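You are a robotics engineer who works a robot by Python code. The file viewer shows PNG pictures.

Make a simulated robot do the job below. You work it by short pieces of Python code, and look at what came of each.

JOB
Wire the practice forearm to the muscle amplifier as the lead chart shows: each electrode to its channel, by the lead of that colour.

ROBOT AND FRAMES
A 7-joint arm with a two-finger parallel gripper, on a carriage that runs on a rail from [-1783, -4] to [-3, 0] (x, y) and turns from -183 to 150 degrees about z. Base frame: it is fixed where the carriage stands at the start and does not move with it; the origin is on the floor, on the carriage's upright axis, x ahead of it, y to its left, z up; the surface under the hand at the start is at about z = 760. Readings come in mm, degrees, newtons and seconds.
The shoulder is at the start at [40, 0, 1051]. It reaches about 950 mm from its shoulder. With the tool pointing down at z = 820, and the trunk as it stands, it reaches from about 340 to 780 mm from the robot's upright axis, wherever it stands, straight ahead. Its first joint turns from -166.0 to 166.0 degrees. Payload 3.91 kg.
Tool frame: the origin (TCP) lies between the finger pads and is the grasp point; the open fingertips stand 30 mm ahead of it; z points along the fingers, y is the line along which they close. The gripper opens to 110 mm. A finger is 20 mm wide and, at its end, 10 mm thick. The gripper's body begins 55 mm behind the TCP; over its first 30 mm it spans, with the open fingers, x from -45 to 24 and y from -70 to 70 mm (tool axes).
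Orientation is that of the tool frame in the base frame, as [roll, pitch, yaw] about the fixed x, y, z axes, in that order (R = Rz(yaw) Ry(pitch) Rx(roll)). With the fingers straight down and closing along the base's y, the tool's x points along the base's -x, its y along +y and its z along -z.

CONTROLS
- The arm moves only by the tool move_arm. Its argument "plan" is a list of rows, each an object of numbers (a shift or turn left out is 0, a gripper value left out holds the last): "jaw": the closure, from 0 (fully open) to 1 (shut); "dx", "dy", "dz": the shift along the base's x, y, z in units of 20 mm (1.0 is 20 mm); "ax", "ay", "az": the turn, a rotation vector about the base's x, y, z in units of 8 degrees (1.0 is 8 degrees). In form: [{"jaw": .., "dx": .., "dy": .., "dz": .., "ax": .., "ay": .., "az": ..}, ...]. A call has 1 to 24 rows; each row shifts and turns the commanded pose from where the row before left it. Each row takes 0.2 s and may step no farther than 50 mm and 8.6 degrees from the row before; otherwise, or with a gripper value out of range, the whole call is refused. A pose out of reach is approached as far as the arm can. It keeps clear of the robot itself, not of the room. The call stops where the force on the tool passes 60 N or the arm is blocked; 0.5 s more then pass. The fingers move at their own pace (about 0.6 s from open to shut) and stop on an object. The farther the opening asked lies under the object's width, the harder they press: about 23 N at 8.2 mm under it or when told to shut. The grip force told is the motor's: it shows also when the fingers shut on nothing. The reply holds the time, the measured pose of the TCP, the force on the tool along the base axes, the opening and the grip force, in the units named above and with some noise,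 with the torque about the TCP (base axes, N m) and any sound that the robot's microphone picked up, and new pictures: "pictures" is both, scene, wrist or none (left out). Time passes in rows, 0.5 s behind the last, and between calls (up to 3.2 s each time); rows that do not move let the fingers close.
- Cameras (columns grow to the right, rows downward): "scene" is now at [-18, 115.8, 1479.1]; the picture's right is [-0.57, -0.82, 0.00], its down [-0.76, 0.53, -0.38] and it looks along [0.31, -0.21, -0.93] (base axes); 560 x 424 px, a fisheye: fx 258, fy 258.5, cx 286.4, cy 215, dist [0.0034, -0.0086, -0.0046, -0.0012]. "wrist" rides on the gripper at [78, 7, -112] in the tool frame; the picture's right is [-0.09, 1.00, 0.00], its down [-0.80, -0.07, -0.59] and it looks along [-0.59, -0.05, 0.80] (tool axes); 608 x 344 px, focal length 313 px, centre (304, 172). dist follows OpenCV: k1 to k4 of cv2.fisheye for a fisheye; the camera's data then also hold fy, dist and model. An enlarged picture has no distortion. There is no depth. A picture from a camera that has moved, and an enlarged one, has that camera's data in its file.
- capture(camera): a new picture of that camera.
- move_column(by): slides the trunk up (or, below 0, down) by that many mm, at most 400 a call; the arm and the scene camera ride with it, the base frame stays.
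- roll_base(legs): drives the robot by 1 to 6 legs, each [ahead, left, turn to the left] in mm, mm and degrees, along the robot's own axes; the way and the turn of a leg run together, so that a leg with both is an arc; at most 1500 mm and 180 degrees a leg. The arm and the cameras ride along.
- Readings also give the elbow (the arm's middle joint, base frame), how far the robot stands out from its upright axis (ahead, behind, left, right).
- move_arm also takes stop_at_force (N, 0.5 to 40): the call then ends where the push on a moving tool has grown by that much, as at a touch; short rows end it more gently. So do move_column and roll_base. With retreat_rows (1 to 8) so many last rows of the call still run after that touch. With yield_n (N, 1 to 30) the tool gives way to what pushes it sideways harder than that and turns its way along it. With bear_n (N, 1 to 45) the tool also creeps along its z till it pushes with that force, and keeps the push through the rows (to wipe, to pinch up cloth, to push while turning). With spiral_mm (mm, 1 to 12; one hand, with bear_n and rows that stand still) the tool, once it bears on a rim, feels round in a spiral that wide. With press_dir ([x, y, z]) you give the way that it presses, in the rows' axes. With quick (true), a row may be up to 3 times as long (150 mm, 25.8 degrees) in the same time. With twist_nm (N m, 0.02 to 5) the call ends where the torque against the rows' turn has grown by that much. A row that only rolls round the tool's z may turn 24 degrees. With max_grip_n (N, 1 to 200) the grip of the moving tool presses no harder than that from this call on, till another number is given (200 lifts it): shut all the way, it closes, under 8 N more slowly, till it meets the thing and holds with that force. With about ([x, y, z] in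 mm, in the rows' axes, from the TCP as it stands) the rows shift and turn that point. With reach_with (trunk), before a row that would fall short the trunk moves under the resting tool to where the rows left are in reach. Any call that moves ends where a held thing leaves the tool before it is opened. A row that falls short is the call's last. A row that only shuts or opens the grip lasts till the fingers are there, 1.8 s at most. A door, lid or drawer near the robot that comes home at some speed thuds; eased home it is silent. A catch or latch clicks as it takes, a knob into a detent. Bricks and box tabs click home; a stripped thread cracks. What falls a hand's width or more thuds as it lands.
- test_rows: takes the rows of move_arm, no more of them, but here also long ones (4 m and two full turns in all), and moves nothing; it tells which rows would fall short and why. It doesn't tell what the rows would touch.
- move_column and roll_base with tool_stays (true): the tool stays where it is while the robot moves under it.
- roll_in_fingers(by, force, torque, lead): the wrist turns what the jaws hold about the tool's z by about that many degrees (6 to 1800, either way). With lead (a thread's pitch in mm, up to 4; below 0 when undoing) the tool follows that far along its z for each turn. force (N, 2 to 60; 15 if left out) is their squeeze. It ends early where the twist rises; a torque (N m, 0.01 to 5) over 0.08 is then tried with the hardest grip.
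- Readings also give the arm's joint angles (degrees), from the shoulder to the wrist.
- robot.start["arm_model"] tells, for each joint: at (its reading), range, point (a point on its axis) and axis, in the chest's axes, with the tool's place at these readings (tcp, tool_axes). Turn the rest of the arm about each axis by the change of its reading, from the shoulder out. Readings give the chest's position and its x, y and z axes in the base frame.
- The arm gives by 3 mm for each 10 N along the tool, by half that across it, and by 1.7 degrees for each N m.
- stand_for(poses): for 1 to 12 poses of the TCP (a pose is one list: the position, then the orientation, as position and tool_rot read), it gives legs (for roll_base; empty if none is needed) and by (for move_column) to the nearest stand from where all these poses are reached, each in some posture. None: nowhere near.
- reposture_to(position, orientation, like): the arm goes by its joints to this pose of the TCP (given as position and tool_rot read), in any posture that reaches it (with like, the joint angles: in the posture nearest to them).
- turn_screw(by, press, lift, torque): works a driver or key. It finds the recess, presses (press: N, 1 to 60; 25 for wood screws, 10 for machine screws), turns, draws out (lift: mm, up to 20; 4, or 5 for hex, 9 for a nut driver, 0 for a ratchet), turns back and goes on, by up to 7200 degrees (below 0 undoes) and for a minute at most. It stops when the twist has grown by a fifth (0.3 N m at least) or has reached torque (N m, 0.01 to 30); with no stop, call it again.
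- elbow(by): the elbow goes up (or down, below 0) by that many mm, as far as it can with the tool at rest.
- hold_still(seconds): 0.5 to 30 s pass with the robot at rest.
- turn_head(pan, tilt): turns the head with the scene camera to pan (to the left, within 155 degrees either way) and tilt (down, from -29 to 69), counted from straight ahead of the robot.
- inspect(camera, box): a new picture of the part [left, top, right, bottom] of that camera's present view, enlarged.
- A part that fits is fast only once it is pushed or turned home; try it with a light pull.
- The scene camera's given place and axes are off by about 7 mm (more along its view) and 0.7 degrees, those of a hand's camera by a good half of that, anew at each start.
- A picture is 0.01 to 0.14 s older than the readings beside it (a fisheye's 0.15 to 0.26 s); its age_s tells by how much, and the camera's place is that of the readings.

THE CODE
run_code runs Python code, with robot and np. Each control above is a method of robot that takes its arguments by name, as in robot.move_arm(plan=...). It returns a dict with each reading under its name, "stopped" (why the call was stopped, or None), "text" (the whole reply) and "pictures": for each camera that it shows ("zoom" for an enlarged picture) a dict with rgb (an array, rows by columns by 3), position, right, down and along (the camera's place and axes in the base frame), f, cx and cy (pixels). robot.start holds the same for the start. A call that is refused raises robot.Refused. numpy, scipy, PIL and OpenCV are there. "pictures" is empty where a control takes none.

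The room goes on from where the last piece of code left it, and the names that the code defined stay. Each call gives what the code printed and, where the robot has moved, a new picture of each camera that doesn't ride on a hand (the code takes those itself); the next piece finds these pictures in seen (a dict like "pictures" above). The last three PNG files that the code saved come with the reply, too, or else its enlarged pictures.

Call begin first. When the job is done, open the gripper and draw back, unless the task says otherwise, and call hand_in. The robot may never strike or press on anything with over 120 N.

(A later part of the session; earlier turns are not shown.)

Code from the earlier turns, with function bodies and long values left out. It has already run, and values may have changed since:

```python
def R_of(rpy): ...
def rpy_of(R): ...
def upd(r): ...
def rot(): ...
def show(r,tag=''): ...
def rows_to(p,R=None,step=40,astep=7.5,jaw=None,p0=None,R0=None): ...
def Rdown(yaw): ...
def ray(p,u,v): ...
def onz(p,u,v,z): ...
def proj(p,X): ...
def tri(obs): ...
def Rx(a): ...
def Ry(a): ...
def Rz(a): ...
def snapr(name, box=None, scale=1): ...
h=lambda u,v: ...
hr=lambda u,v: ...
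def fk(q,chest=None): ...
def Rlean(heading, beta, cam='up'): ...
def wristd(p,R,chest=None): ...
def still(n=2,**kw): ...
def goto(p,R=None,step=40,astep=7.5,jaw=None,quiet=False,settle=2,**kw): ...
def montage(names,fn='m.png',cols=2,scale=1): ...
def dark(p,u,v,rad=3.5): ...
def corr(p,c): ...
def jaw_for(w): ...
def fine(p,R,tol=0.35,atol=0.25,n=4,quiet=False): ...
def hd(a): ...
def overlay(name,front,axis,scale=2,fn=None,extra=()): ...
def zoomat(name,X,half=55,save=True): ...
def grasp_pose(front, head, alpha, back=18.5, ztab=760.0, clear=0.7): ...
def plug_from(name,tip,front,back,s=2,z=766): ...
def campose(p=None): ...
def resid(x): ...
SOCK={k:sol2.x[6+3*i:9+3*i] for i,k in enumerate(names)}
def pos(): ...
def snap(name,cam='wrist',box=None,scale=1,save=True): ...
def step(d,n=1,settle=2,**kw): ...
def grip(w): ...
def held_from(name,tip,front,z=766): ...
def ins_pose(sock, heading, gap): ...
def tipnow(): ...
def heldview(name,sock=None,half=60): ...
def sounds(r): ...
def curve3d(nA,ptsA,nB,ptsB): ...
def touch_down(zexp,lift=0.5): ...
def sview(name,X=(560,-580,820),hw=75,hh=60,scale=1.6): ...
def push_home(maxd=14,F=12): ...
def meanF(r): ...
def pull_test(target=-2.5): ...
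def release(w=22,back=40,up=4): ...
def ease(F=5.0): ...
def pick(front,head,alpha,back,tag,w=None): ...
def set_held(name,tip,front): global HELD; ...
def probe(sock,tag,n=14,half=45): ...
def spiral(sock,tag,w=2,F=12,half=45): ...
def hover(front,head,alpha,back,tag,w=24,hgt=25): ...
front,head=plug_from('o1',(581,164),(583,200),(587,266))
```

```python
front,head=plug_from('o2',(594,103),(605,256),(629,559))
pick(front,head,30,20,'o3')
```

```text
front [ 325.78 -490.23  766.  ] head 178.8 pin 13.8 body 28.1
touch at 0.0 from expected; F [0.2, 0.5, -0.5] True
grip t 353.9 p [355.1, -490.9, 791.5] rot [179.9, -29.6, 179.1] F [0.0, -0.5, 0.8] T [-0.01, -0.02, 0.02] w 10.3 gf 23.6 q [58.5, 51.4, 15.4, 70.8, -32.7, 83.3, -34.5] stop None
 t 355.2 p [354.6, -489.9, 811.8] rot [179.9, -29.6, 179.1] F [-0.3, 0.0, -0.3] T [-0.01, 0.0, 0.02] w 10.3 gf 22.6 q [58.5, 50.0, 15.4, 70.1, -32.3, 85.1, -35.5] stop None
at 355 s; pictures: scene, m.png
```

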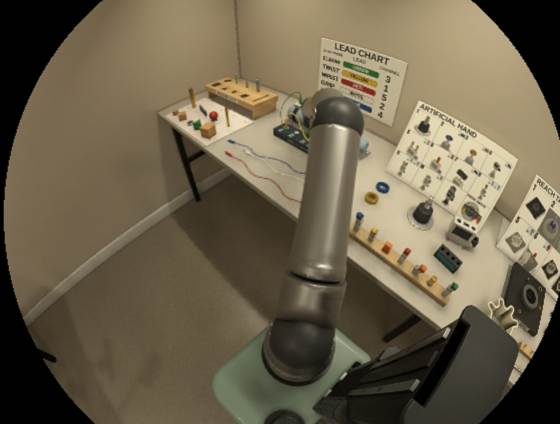

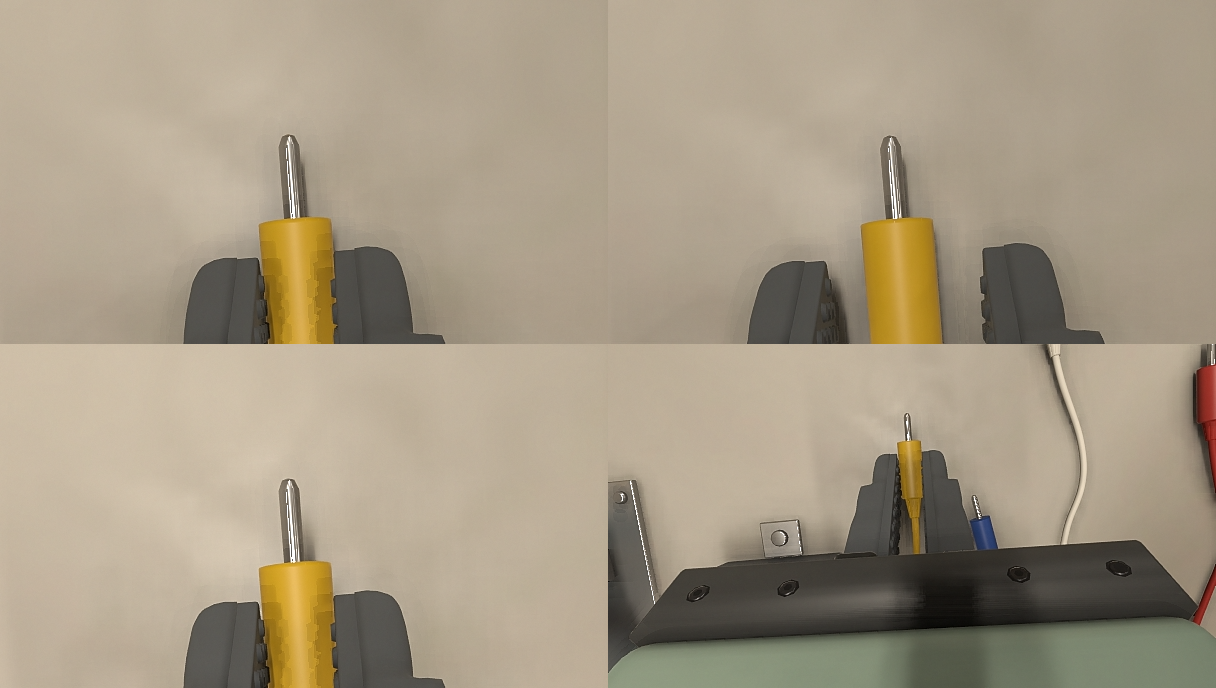

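```python
set_held('o3b',(288,135),(295,221))
r=goto([388,-500,880],rot(),step=12)
r=goto([405,-540,960],Rlean(-10,0,'low'),step=12,astep=4)
snap('o4',save=False)
r=goto([418,-630,980],Rlean(-35,30,'low'),step=12,astep=4)
snap('o5',save=False)
r=goto([450,-672,960],Rlean(-50,50,'low'),step=12,astep=4)
snap('o6',save=False)
montage(['o4','o5','o6'])
sview('s1');
```

```text
tip in tool [24.48  0.42 43.75] front [12.46  0.51 36.95] axis [0.87 0.   0.49] seen axis [ 0.87 -0.01  0.49]
 t 357.1 p [387.1, -500.5, 879.6] rot [179.9, -29.6, 179.1] F [0.1, 0.2, -0.8] T [-0.02, -0.02, 0.01] w 10.3 gf 23.4 q [55.2, 51.3, 15.1, 55.9, -31.3, 96.8, -39.8] stop None
 t 359.2 p [405.8, -541.9, 961.1] rot [179.9, -0.1, 169.6] F [0.8, -0.9, 0.3] T [0.01, -0.04, 0.0] w 10.3 gf 22.7 q [65.5, 45.5, 21.8, 50.8, -15.3, 86.0, -38.4] stop None
 t 361.7 p [416.7, -630.7, 977.9] rot [-179.8, 29.9, 145.2] F [-0.7, 0.9, 0.1] T [0.04, 0.01, 0.0] w 10.3 gf 22.9 q [75.0, 43.6, 25.3, 56.4, -5.9, 55.1, -23.3] stop None
 t 363.7 p [449.7, -671.8, 960.0] rot [180.0, 49.9, 130.0] F [-0.8, -0.3, -0.3] T [0.01, 0.0, 0.0] w 10.3 gf 23.0 q [70.7, 42.4, 17.9, 67.6, -5.8, 22.1, -8.4] stop None
at 364 s; pictures: scene, m.png, s1.png
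```

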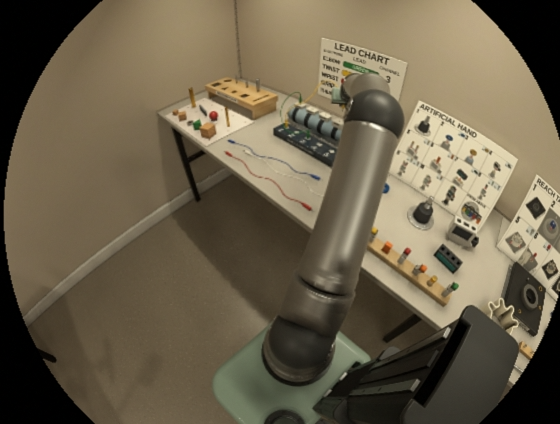

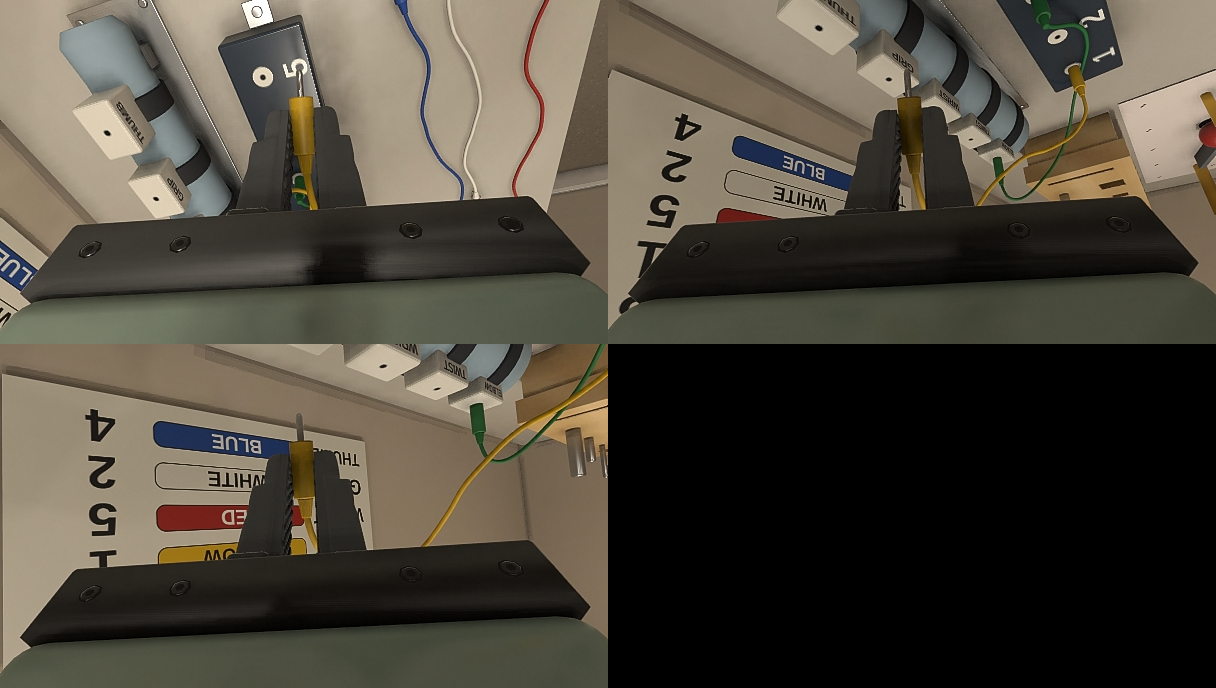

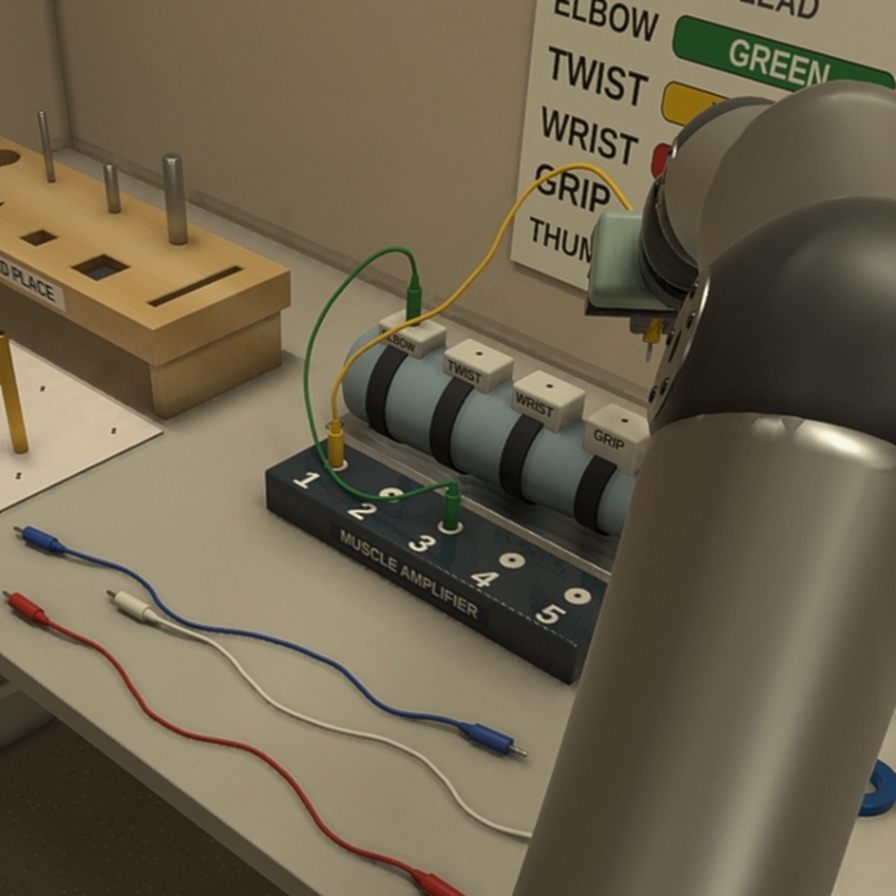

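```python
pi_,Ri=ins_pose('TWIST',-53,4); print(pi_,wristd(pi_,Ri))
r=goto([520,-680,935],Ri,step=10,astep=4)
r=goto(pi_+[0,0,22],Ri,step=8,astep=4)
snap('o7',scale=1.7)
r=goto(pi_+[0,0,5]-0.8*Ri[:,1],Ri,step=4); print(tipnow()-SOCK['TWIST'])
heldview('o8','TWIST',half=45);
```

```text
[ 603.53 -675.86  905.88] 709.1788750283997
 t 365.9 p [520.8, -681.6, 935.2] rot [-180.0, 60.7, 127.3] F [0.9, -0.2, 0.3] T [0.06, 0.02, -0.02] w 10.3 gf 22.7 q [58.4, 48.2, 5.9, 64.4, -6.2, 6.7, 1.5] stop None
 t 368.7 p [604.0, -674.6, 926.5] rot [-179.8, 60.6, 126.8] F [-0.3, -0.2, -0.1] T [0.02, 0.01, -0.01] w 10.3 gf 22.8 q [47.7, 58.2, -4.2, 46.4, -4.7, 15.0, 9.3] stop None
 t 369.9 p [603.2, -677.3, 912.0] rot [-179.8, 60.2, 127.1] F [0.2, -0.8, -1.1] T [0.04, 0.01, -0.01] w 10.3 gf 23.3 q [47.9, 59.3, -4.0, 46.4, -4.7, 14.3, 9.1] stop None
[-0.36 -0.66  9.87]
at 370 s; pictures: scene, o7.png, o8.png
```

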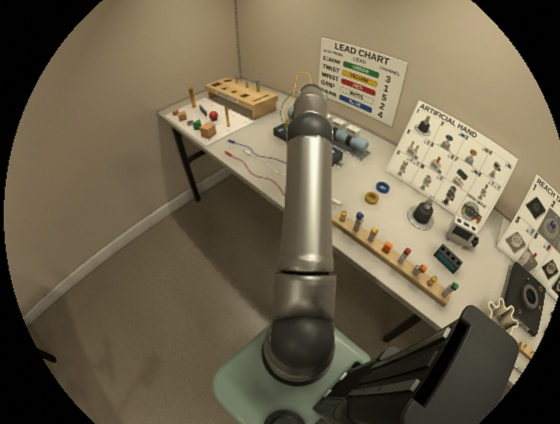

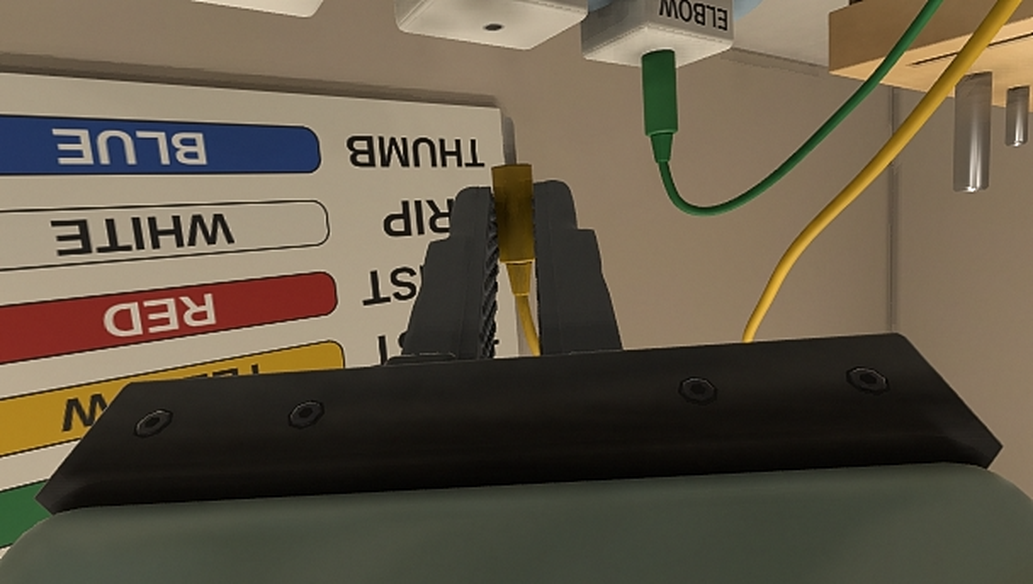

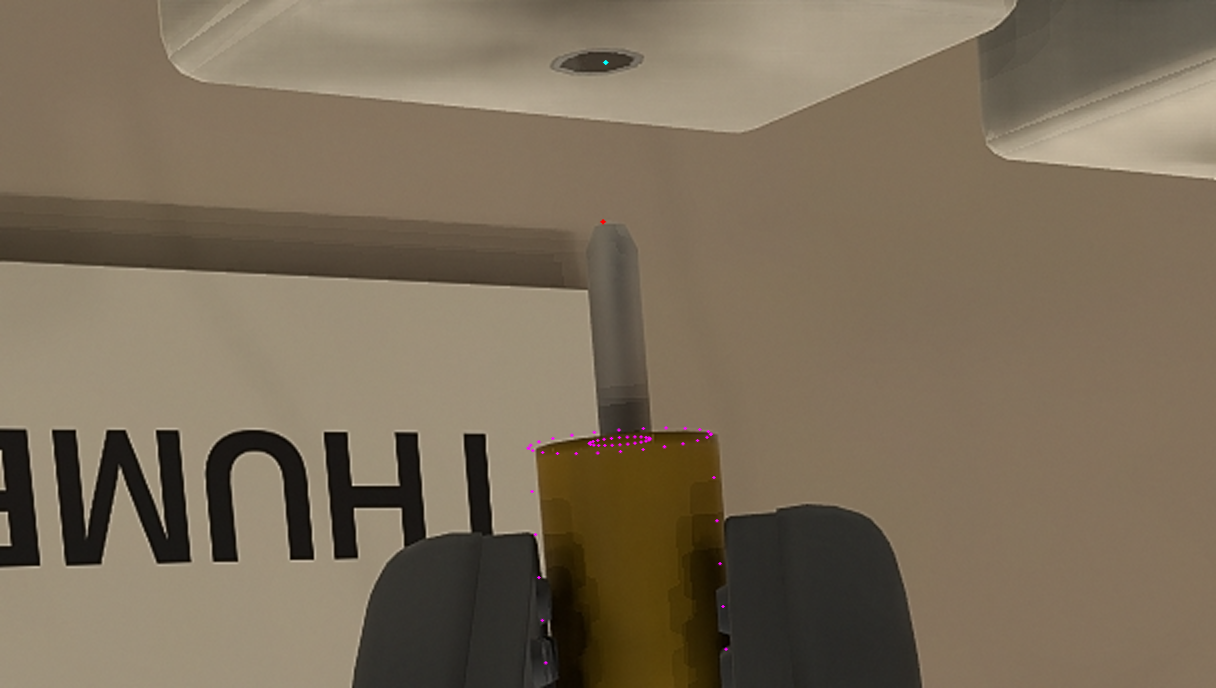

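```python
r=step(np.array([0,0,-6.5])-0.15*rot()[:,1],4)
probe('TWIST','o9')
```

```text
t 374.1 p [602.5, -678.2, 898.8] rot [-179.8, 60.7, 127.0] F [0.7, -0.3, 0.7] T [-0.04, -0.03, 0.02] w 10.3 gf 22.4 q [47.8, 59.9, -4.4, 47.5, -4.6, 12.2, 9.4] stop stopped in row 12: the force on the tool changed by as much as was asked; the commanded pose now lies on the row's line, as far along as the tool got
[-0.83 -2.01 -2.92]
at 374 s; pictures: scene, o9.png
```

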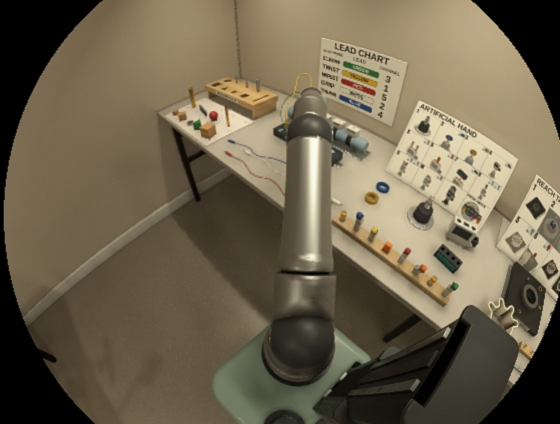

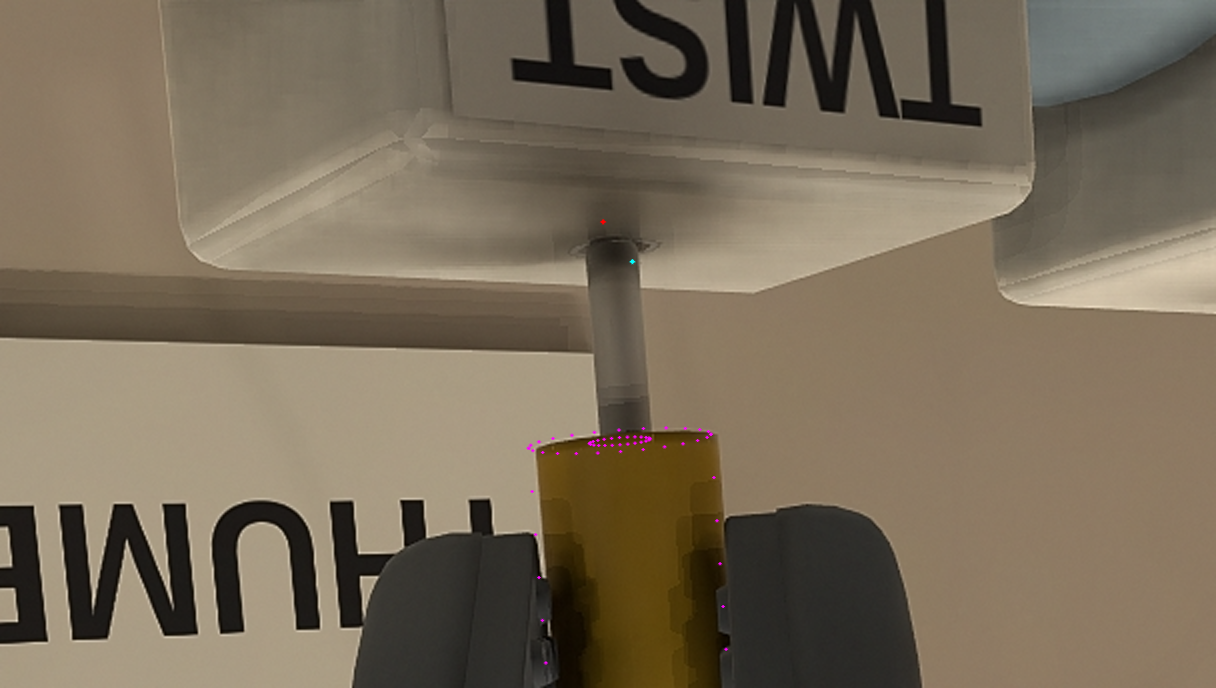

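```python
def push_home(maxd=28,F=13):
    z0=pos()[2]; d=0; snapd=False
    while d<maxd:
        r=upd(robot.move_arm(plan=[{'dz':-0.025}]*6+[{'dx':0.0}]*3,stop_at_force=F)); d+=3
        s=sounds(r); snapd|=any('snap' in x for x in s); f=meanF(r)
        print('  push',round(pos()[2]-z0,1),f,[x for x in s if 'heard' in x],bool(r['stopped']))
        if r['stopped'] or f[2]>F-1.5: break
    return snapd
ok=push_home(); print(ok)
heldview('o10','TWIST',half=45);
```

```text
push -1.7 [ 0.37 -0.31  1.64] [] False
  push -3.1 [ 0.06 -0.57  3.5 ] [] False
  push -5.6 [1.06 0.68 3.6 ] [] False
  push -6.2 [0.76 1.12 7.34] [] False
  push -7.4 [ 0.79  0.83 10.06] [] False
  push -8.9 [ 1.73 -1.57 11.42] [] False
  push -12.6 [ 2.02 -1.77 10.36] ['heard: snap'] False
  push -12.5 [ 1.46 -1.84 14.27] [] False
True
at 390 s; pictures: scene, o10.png
```

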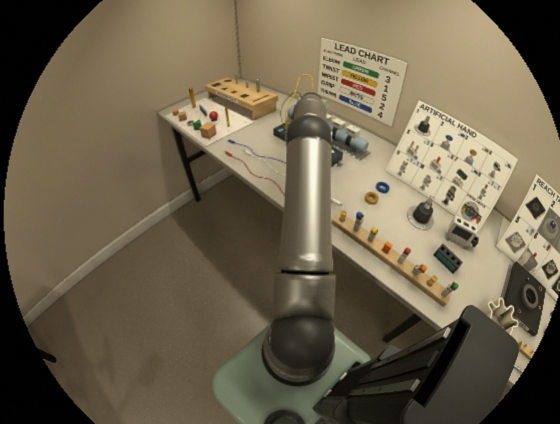

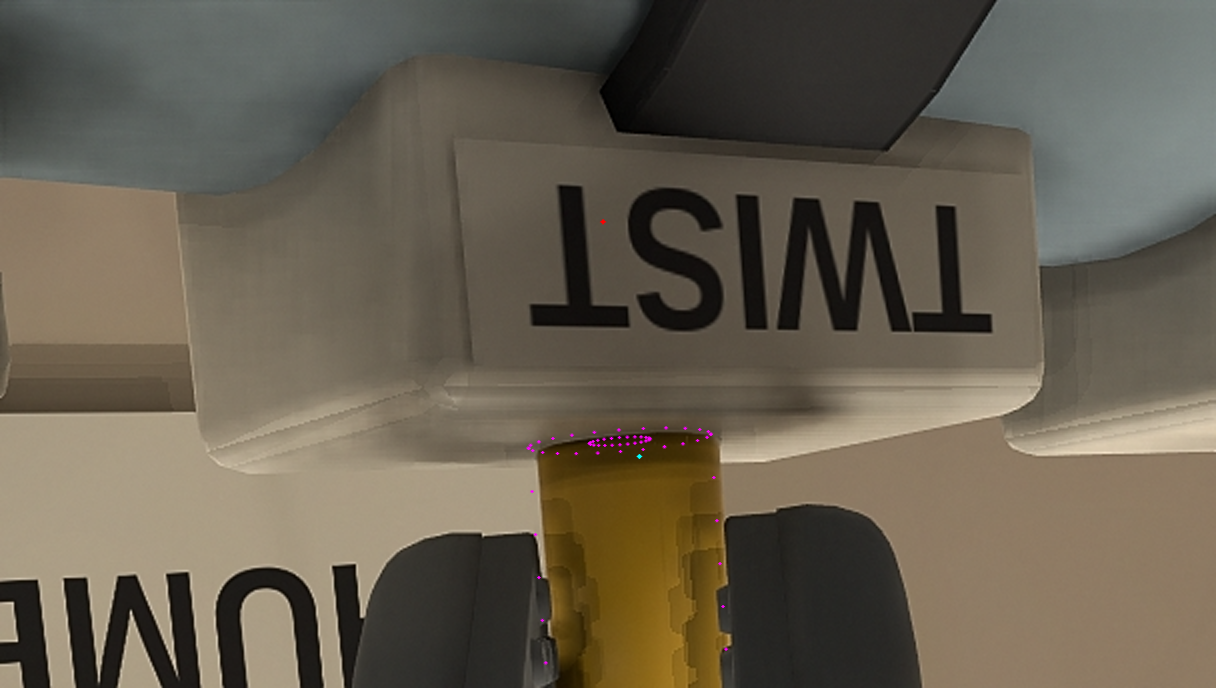

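```python
ease()
release(back=45,up=-6)
zoomat('o11',SOCK['TWIST']+[0,0,12],half=35)
r=goto(pos()+[-70,50,30],Rlean(-55,50,'low'),step=12,astep=5)
r=goto([430,-500,980],Rlean(-55,20,'low'),step=20,astep=6,jaw=0)
snap('o12',scale=1.7); sview('s1');
```

```text
eased to [ 2.07 -1.75  9.28]
grip t 393.6 p [602.6, -677.6, 886.8] rot [179.5, 61.2, 126.5] F [0.0, -0.7, 0.5] T [0.02, 0.04, -0.05] w 22.4 gf 0.1 q [47.8, 60.4, -4.5, 48.8, -4.4, 9.9, 9.5] stop None
 t 395.3 p [577.6, -646.0, 895.0] rot [179.8, 60.4, 126.7] F [-0.2, 0.2, -0.4] T [-0.02, 0.01, 0.0] w 22.4 gf 0.1 q [46.4, 51.8, -5.9, 63.9, -4.3, 4.3, 10.0] stop None
['mean force: [0.05, -0.01, 0.03]']
 t 397.4 p [507.6, -596.0, 924.9] rot [179.8, 50.0, 125.0] F [-0.2, -0.6, 0.2] T [-0.01, -0.02, -0.01] w 22.4 gf 0.0 q [49.0, 37.9, -3.4, 79.4, -4.4, 12.9, 8.0] stop None
 t 399.3 p [431.0, -498.5, 980.1] rot [179.9, 19.9, 125.0] F [-0.3, 0.1, -0.4] T [0.01, 0.02, -0.02] w 109.4 gf 0.1 q [51.6, 27.1, 0.0, 78.3, -1.2, 54.7, 3.8] stop None
at 399 s; pictures: scene, o11.png, o12.png, s1.png
```

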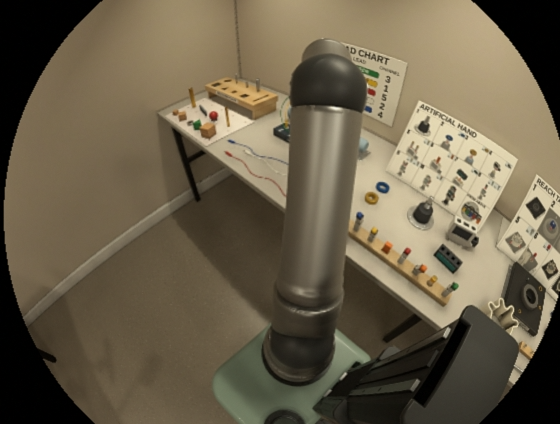

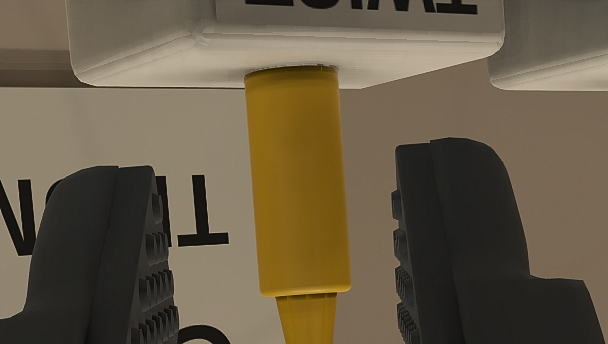

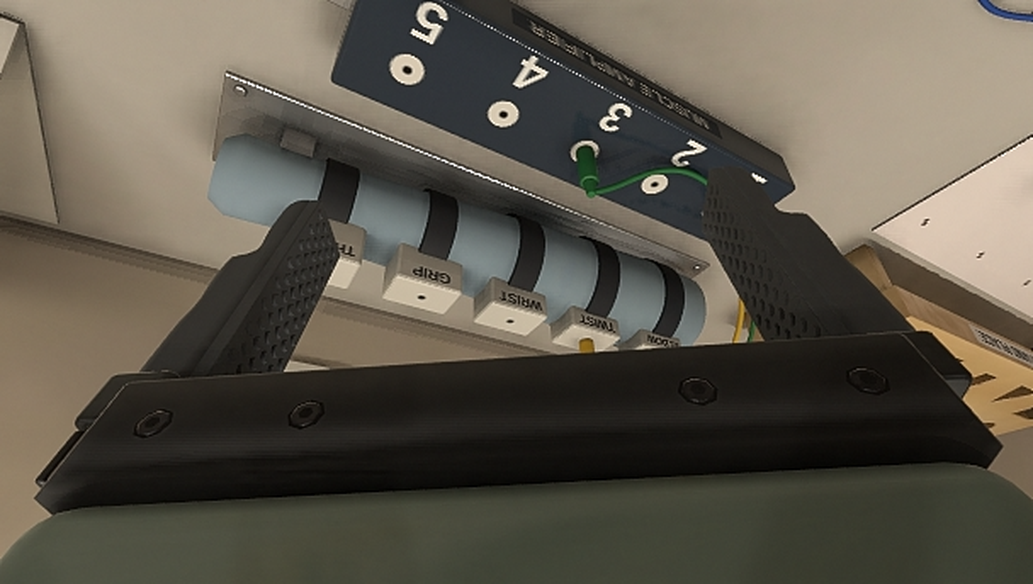

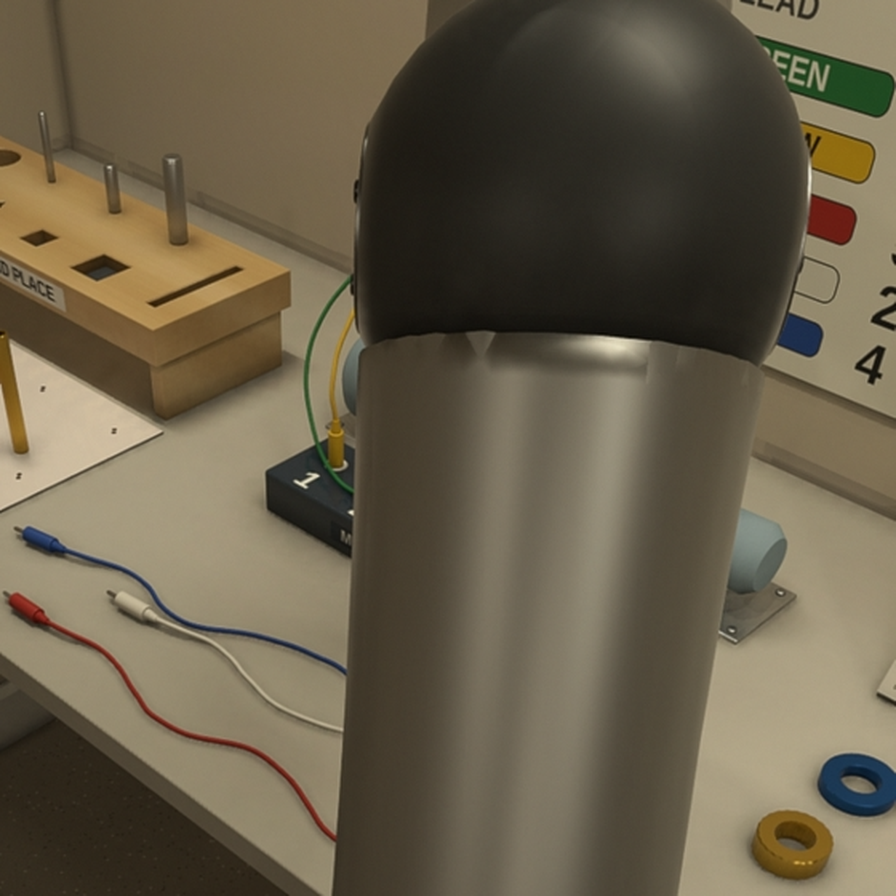

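```python
r=goto([470,-380,990],Rlean(-110,0,'low'),step=30,astep=8,jaw=jaw_for(30))
r=goto([560,-360,970],Rlean(9,10,'up'),step=30,astep=8)
front=np.array([797,-371.5,766]); head=9
pg,Rg=grasp_pose(front,head,35,back=20); print(pg,wristd(pg,Rg))
r=goto(pg+[-25,0,70],Rg,step=25,astep=6)
snap('p1',scale=2);
```

```text
t 401.5 p [471.6, -382.5, 989.2] rot [-179.6, 0.1, 69.8] F [0.8, 0.8, -0.4] T [-0.01, 0.02, 0.01] w 30.1 gf 0.0 q [35.2, 29.0, -9.8, 72.5, 4.6, 79.2, 65.5] stop None
 t 403.6 p [559.7, -360.9, 971.4] rot [179.8, -10.2, 8.9] F [-0.4, 0.9, -0.3] T [0.0, -0.01, 0.01] w 30.1 gf 0.0 q [27.6, 34.9, -16.3, 67.0, 17.6, 72.9, 126.2] stop None
[ 766.44 -376.34  791.01] 727.0773102555637
 t 406.0 p [739.4, -376.4, 858.6] rot [-179.8, -35.1, 9.1] F [0.9, 0.8, 0.1] T [-0.01, 0.0, 0.0] w 30.1 gf 0.0 q [32.1, 59.3, -5.6, 44.4, 35.1, 54.3, 121.7] stop None
at 406 s; pictures: scene, p1.png
```

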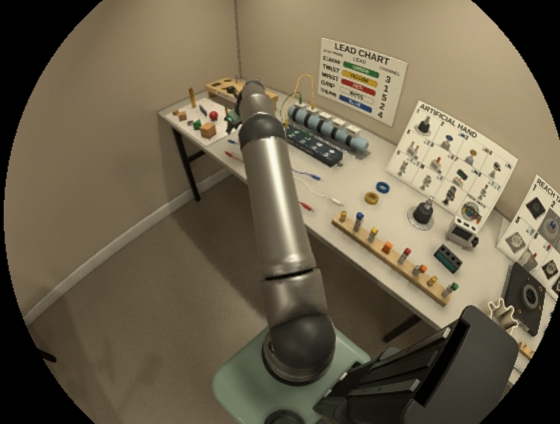

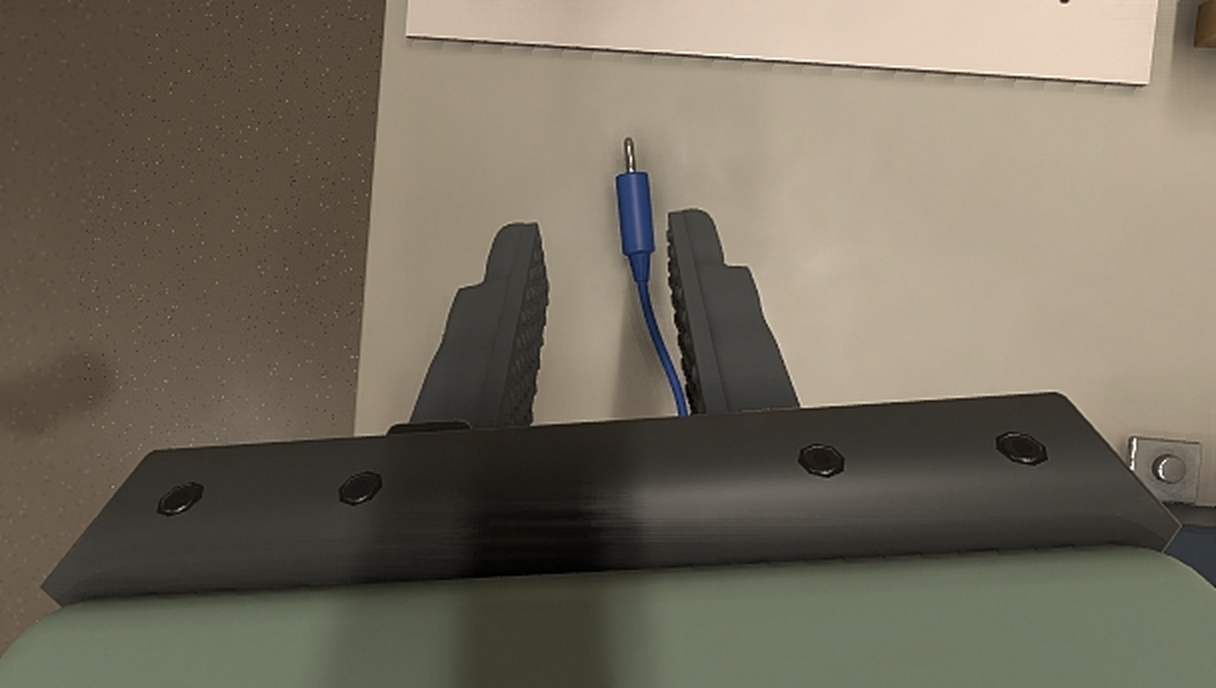

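```python
front,head=plug_from('p1',(629,138),(632,175),(639,252))
hover(front,head,34,20.5,'p2')
```

```text
front [ 793.21 -376.47  766.  ] head 10.1 pin 13.3 body 27.8
grasp [ 762.57 -381.96  791.16] wrist 730.7964619257477
 t 407.4 p [764.5, -381.1, 816.9] rot [179.4, -34.0, 10.6] F [0.2, -0.5, 0.6] T [0.02, -0.01, -0.03] w 24.1 gf 0.1 q [31.6, 69.6, -6.6, 30.1, 33.9, 58.0, 124.5] stop None
at 407 s; pictures: scene, p2.png
```

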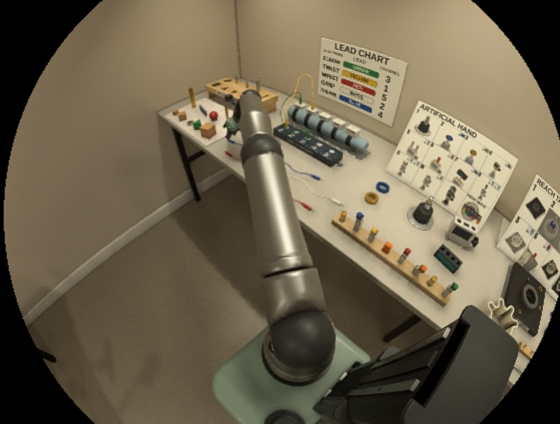

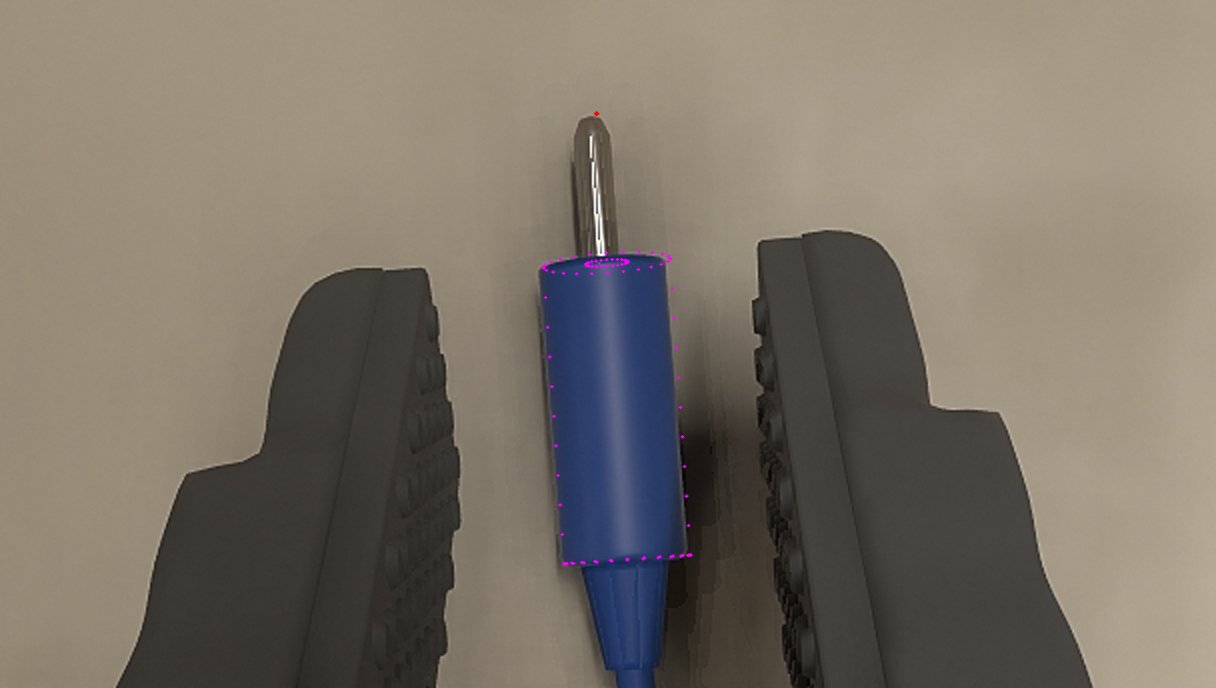

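```python
front,head=plug_from('p2',(591,117),(602,264),(624,562))
pick(front,head,34,20,'p3')
```

```text
front [ 793.09 -376.01  766.  ] head 10.4 pin 13.8 body 28.2
touch at -0.4 from expected; F [0.6, 0.5, -0.3] True
grip t 413.1 p [762.9, -382.1, 791.8] rot [179.9, -33.7, 10.4] F [0.2, 0.0, -0.1] T [0.03, 0.0, -0.03] w 10.8 gf 23.1 q [31.8, 71.1, -6.1, 31.1, 34.2, 56.2, 123.2] stop None
 t 414.4 p [761.9, -383.2, 811.4] rot [179.9, -33.7, 10.3] F [-0.9, -0.7, 0.4] T [-0.02, 0.0, -0.02] w 10.8 gf 22.8 q [31.8, 70.2, -6.5, 29.7, 33.8, 58.2, 124.5] stop None
at 414 s; pictures: scene, m.png
```

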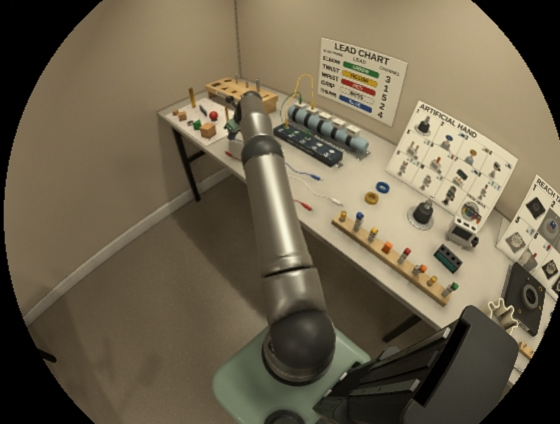

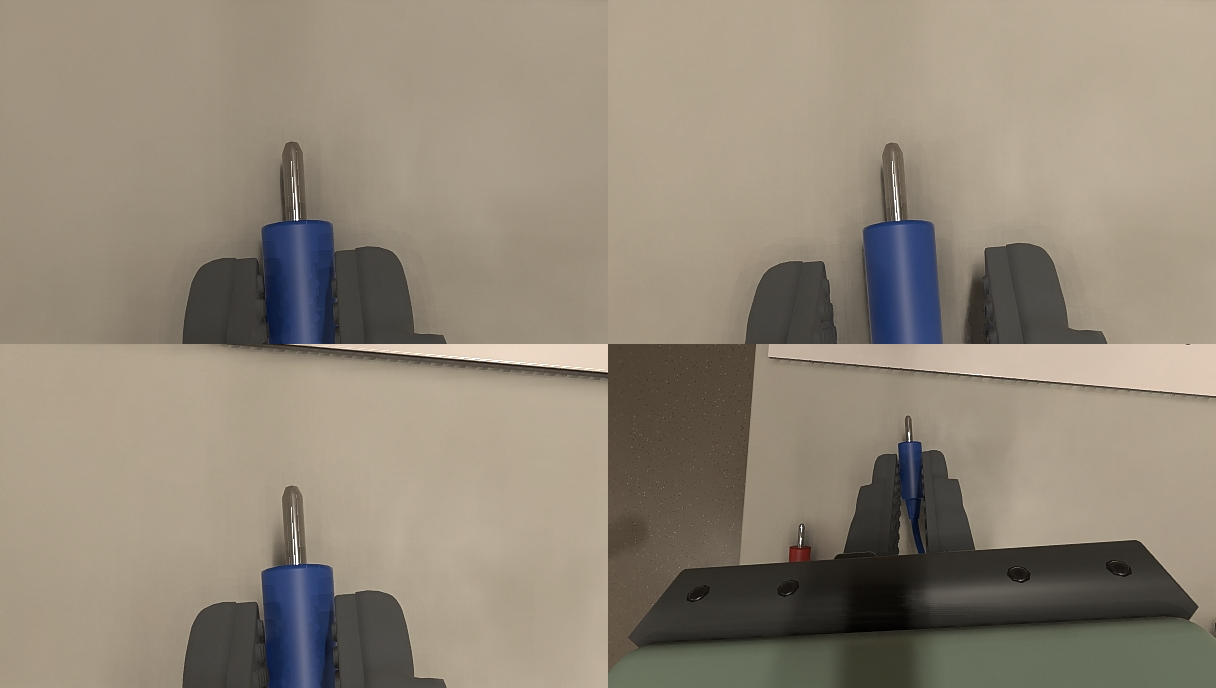

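```python
set_held('p3b',(291,142),(297,225))
pi_,Ri=ins_pose('4',-90,4); print(pi_,wristd(pi_,Ri))
r=goto([700,-400,900],Rlean(15,25,'up'),step=15,astep=5)
r=goto([580,-420,960],Rlean(85,0,'up'),step=15,astep=5)
snap('p4',save=False)
r=goto([510,-500,960],Rlean(-90,35,'low'),step=15,astep=5)
snap('p5',save=False)
r=goto(pi_+[0,0,70],Ri,step=12,astep=5)
snap('p6',save=False)
r=goto(pi_+[0,0,20],Ri,step=8,astep=5)
snap('p7',save=False)
montage(['p4','p5','p6','p7']); sview('s1',X=(500,-540,820));
```

```text
tip in tool [22.68  0.72 45.62] front [11.29  0.73 38.01] axis [0.83 0.   0.56] seen axis [ 0.83 -0.    0.56]
[ 478.92 -554.66  845.62] 584.0349630591223
 t 416.5 p [700.2, -401.0, 900.3] rot [-179.8, -25.0, 14.9] F [0.3, 0.7, -0.3] T [-0.02, 0.0, -0.03] w 10.8 gf 23.0 q [34.0, 63.1, -9.5, 27.7, 29.1, 75.1, 123.9] stop None
 t 420.1 p [580.4, -418.5, 959.1] rot [180.0, -0.3, 84.9] F [-0.1, -0.1, -0.2] T [0.0, 0.02, 0.02] w 10.8 gf 23.2 q [34.1, 53.5, -12.2, 34.1, 10.0, 93.2, 54.1] stop None
 t 422.4 p [509.8, -501.4, 960.8] rot [-179.9, 35.1, 90.3] F [0.2, 0.1, -0.2] T [0.02, 0.02, -0.01] w 10.8 gf 23.0 q [23.0, 37.6, -27.1, 72.1, -12.4, 49.6, 54.3] stop None
 t 424.6 p [477.5, -555.3, 915.7] rot [180.0, 56.2, 89.7] F [1.6, -0.4, 0.4] T [0.0, 0.0, 0.01] w 10.8 gf 22.8 q [11.4, 46.2, -47.7, 85.5, -26.4, 22.5, 74.7] stop None
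 t 426.6 p [480.3, -554.8, 864.3] rot [179.9, 56.1, 90.1] F [0.5, -0.4, 0.4] T [0.03, -0.03, 0.01] w 10.8 gf 23.6 q [10.2, 51.8, -49.4, 87.3, -25.4, 17.5, 78.6] stop None
at 427 s; pictures: scene, m.png, s1.png
```

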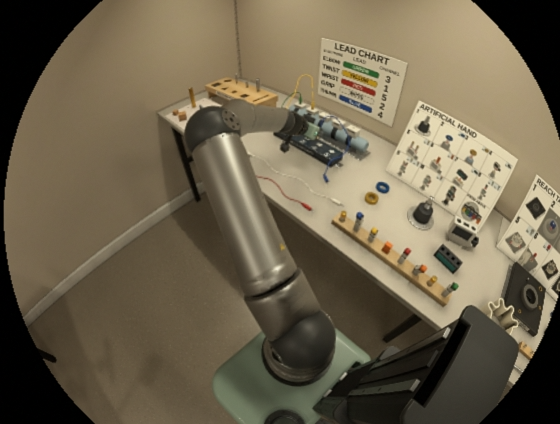

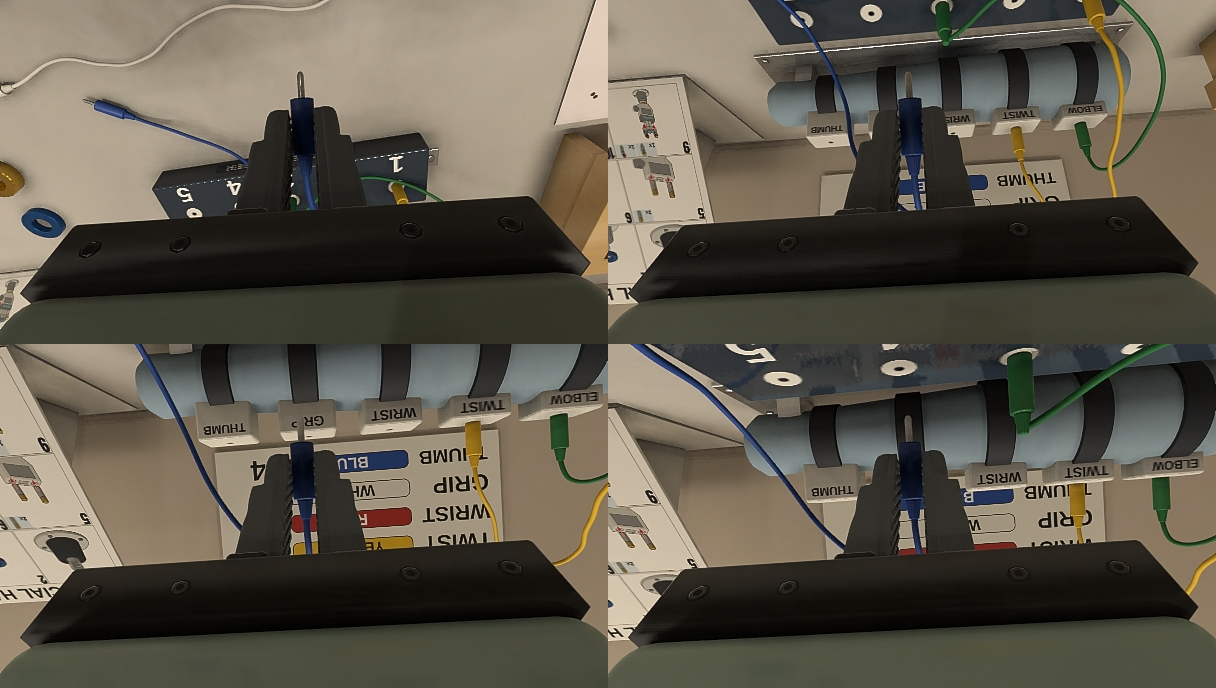

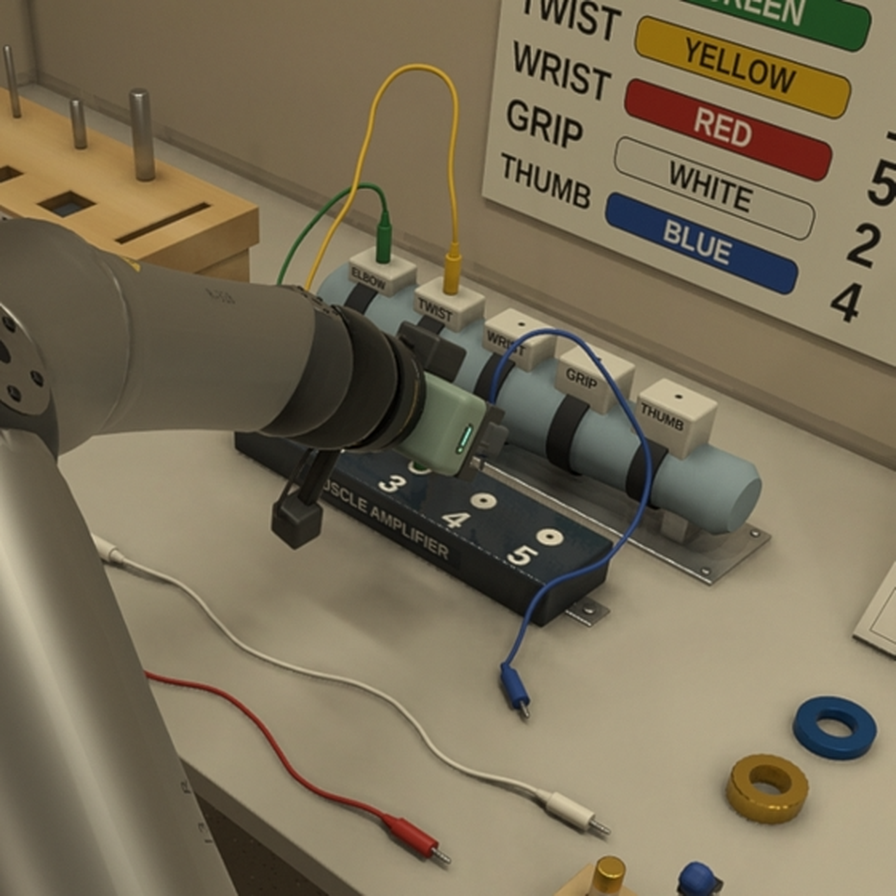

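```python
r=goto(pi_+[0,0,3]-0.7*Ri[:,1],Ri,step=4); print(tipnow()-SOCK['4'])
heldview('p8','4',half=45);
```

```text
t 428.1 p [478.8, -554.5, 848.7] rot [179.9, 56.1, 90.1] F [0.2, -0.6, 0.6] T [0.01, 0.02, 0.0] w 10.8 gf 23.0 q [9.7, 53.5, -50.2, 88.2, -25.0, 15.8, 79.9] stop None
[-0.49  0.75  7.52]
at 428 s; pictures: scene, p8.png
```

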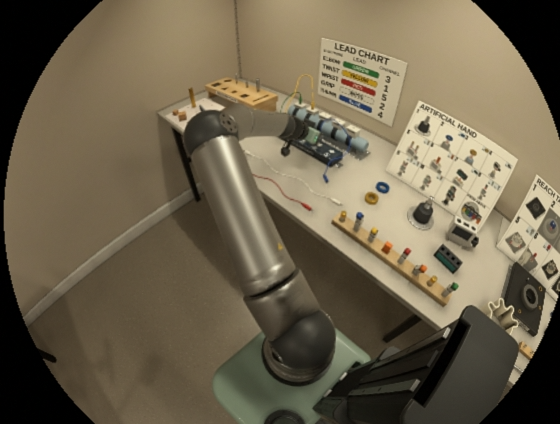

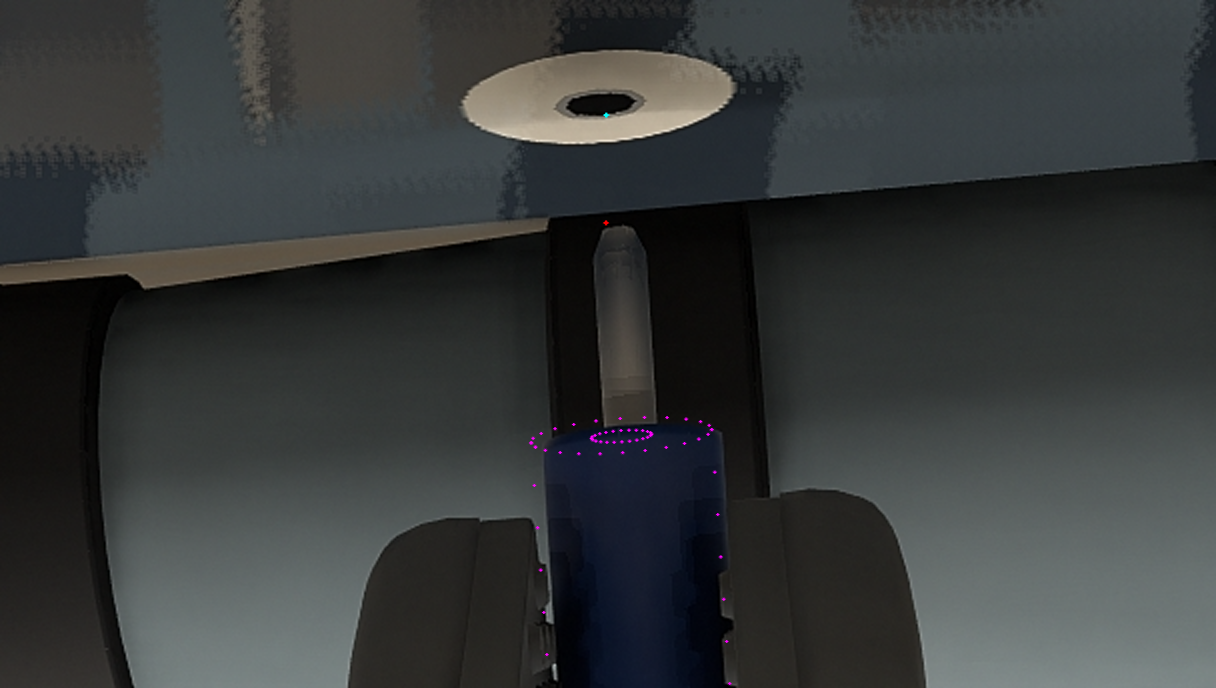

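```python
r=step(np.array([0,-1.2,-4.0])-0.55*rot()[:,1],3); print(tipnow()-SOCK['4'])
probe('4','p9')
```

```text
[-2.16 -0.49  3.13]
 t 432.5 p [477.8, -557.1, 835.1] rot [179.9, 56.4, 90.0] F [0.0, -0.9, -0.6] T [0.02, -0.02, 0.02] w 10.8 gf 23.4 q [9.6, 55.4, -50.8, 88.2, -24.5, 14.3, 80.9] stop stopped in row 14: the force on the tool changed by as much as was asked; the commanded pose now lies on the row's line, as far along as the tool got
[-0.5  -1.9  -5.73]
at 432 s; pictures: scene, p9.png
```

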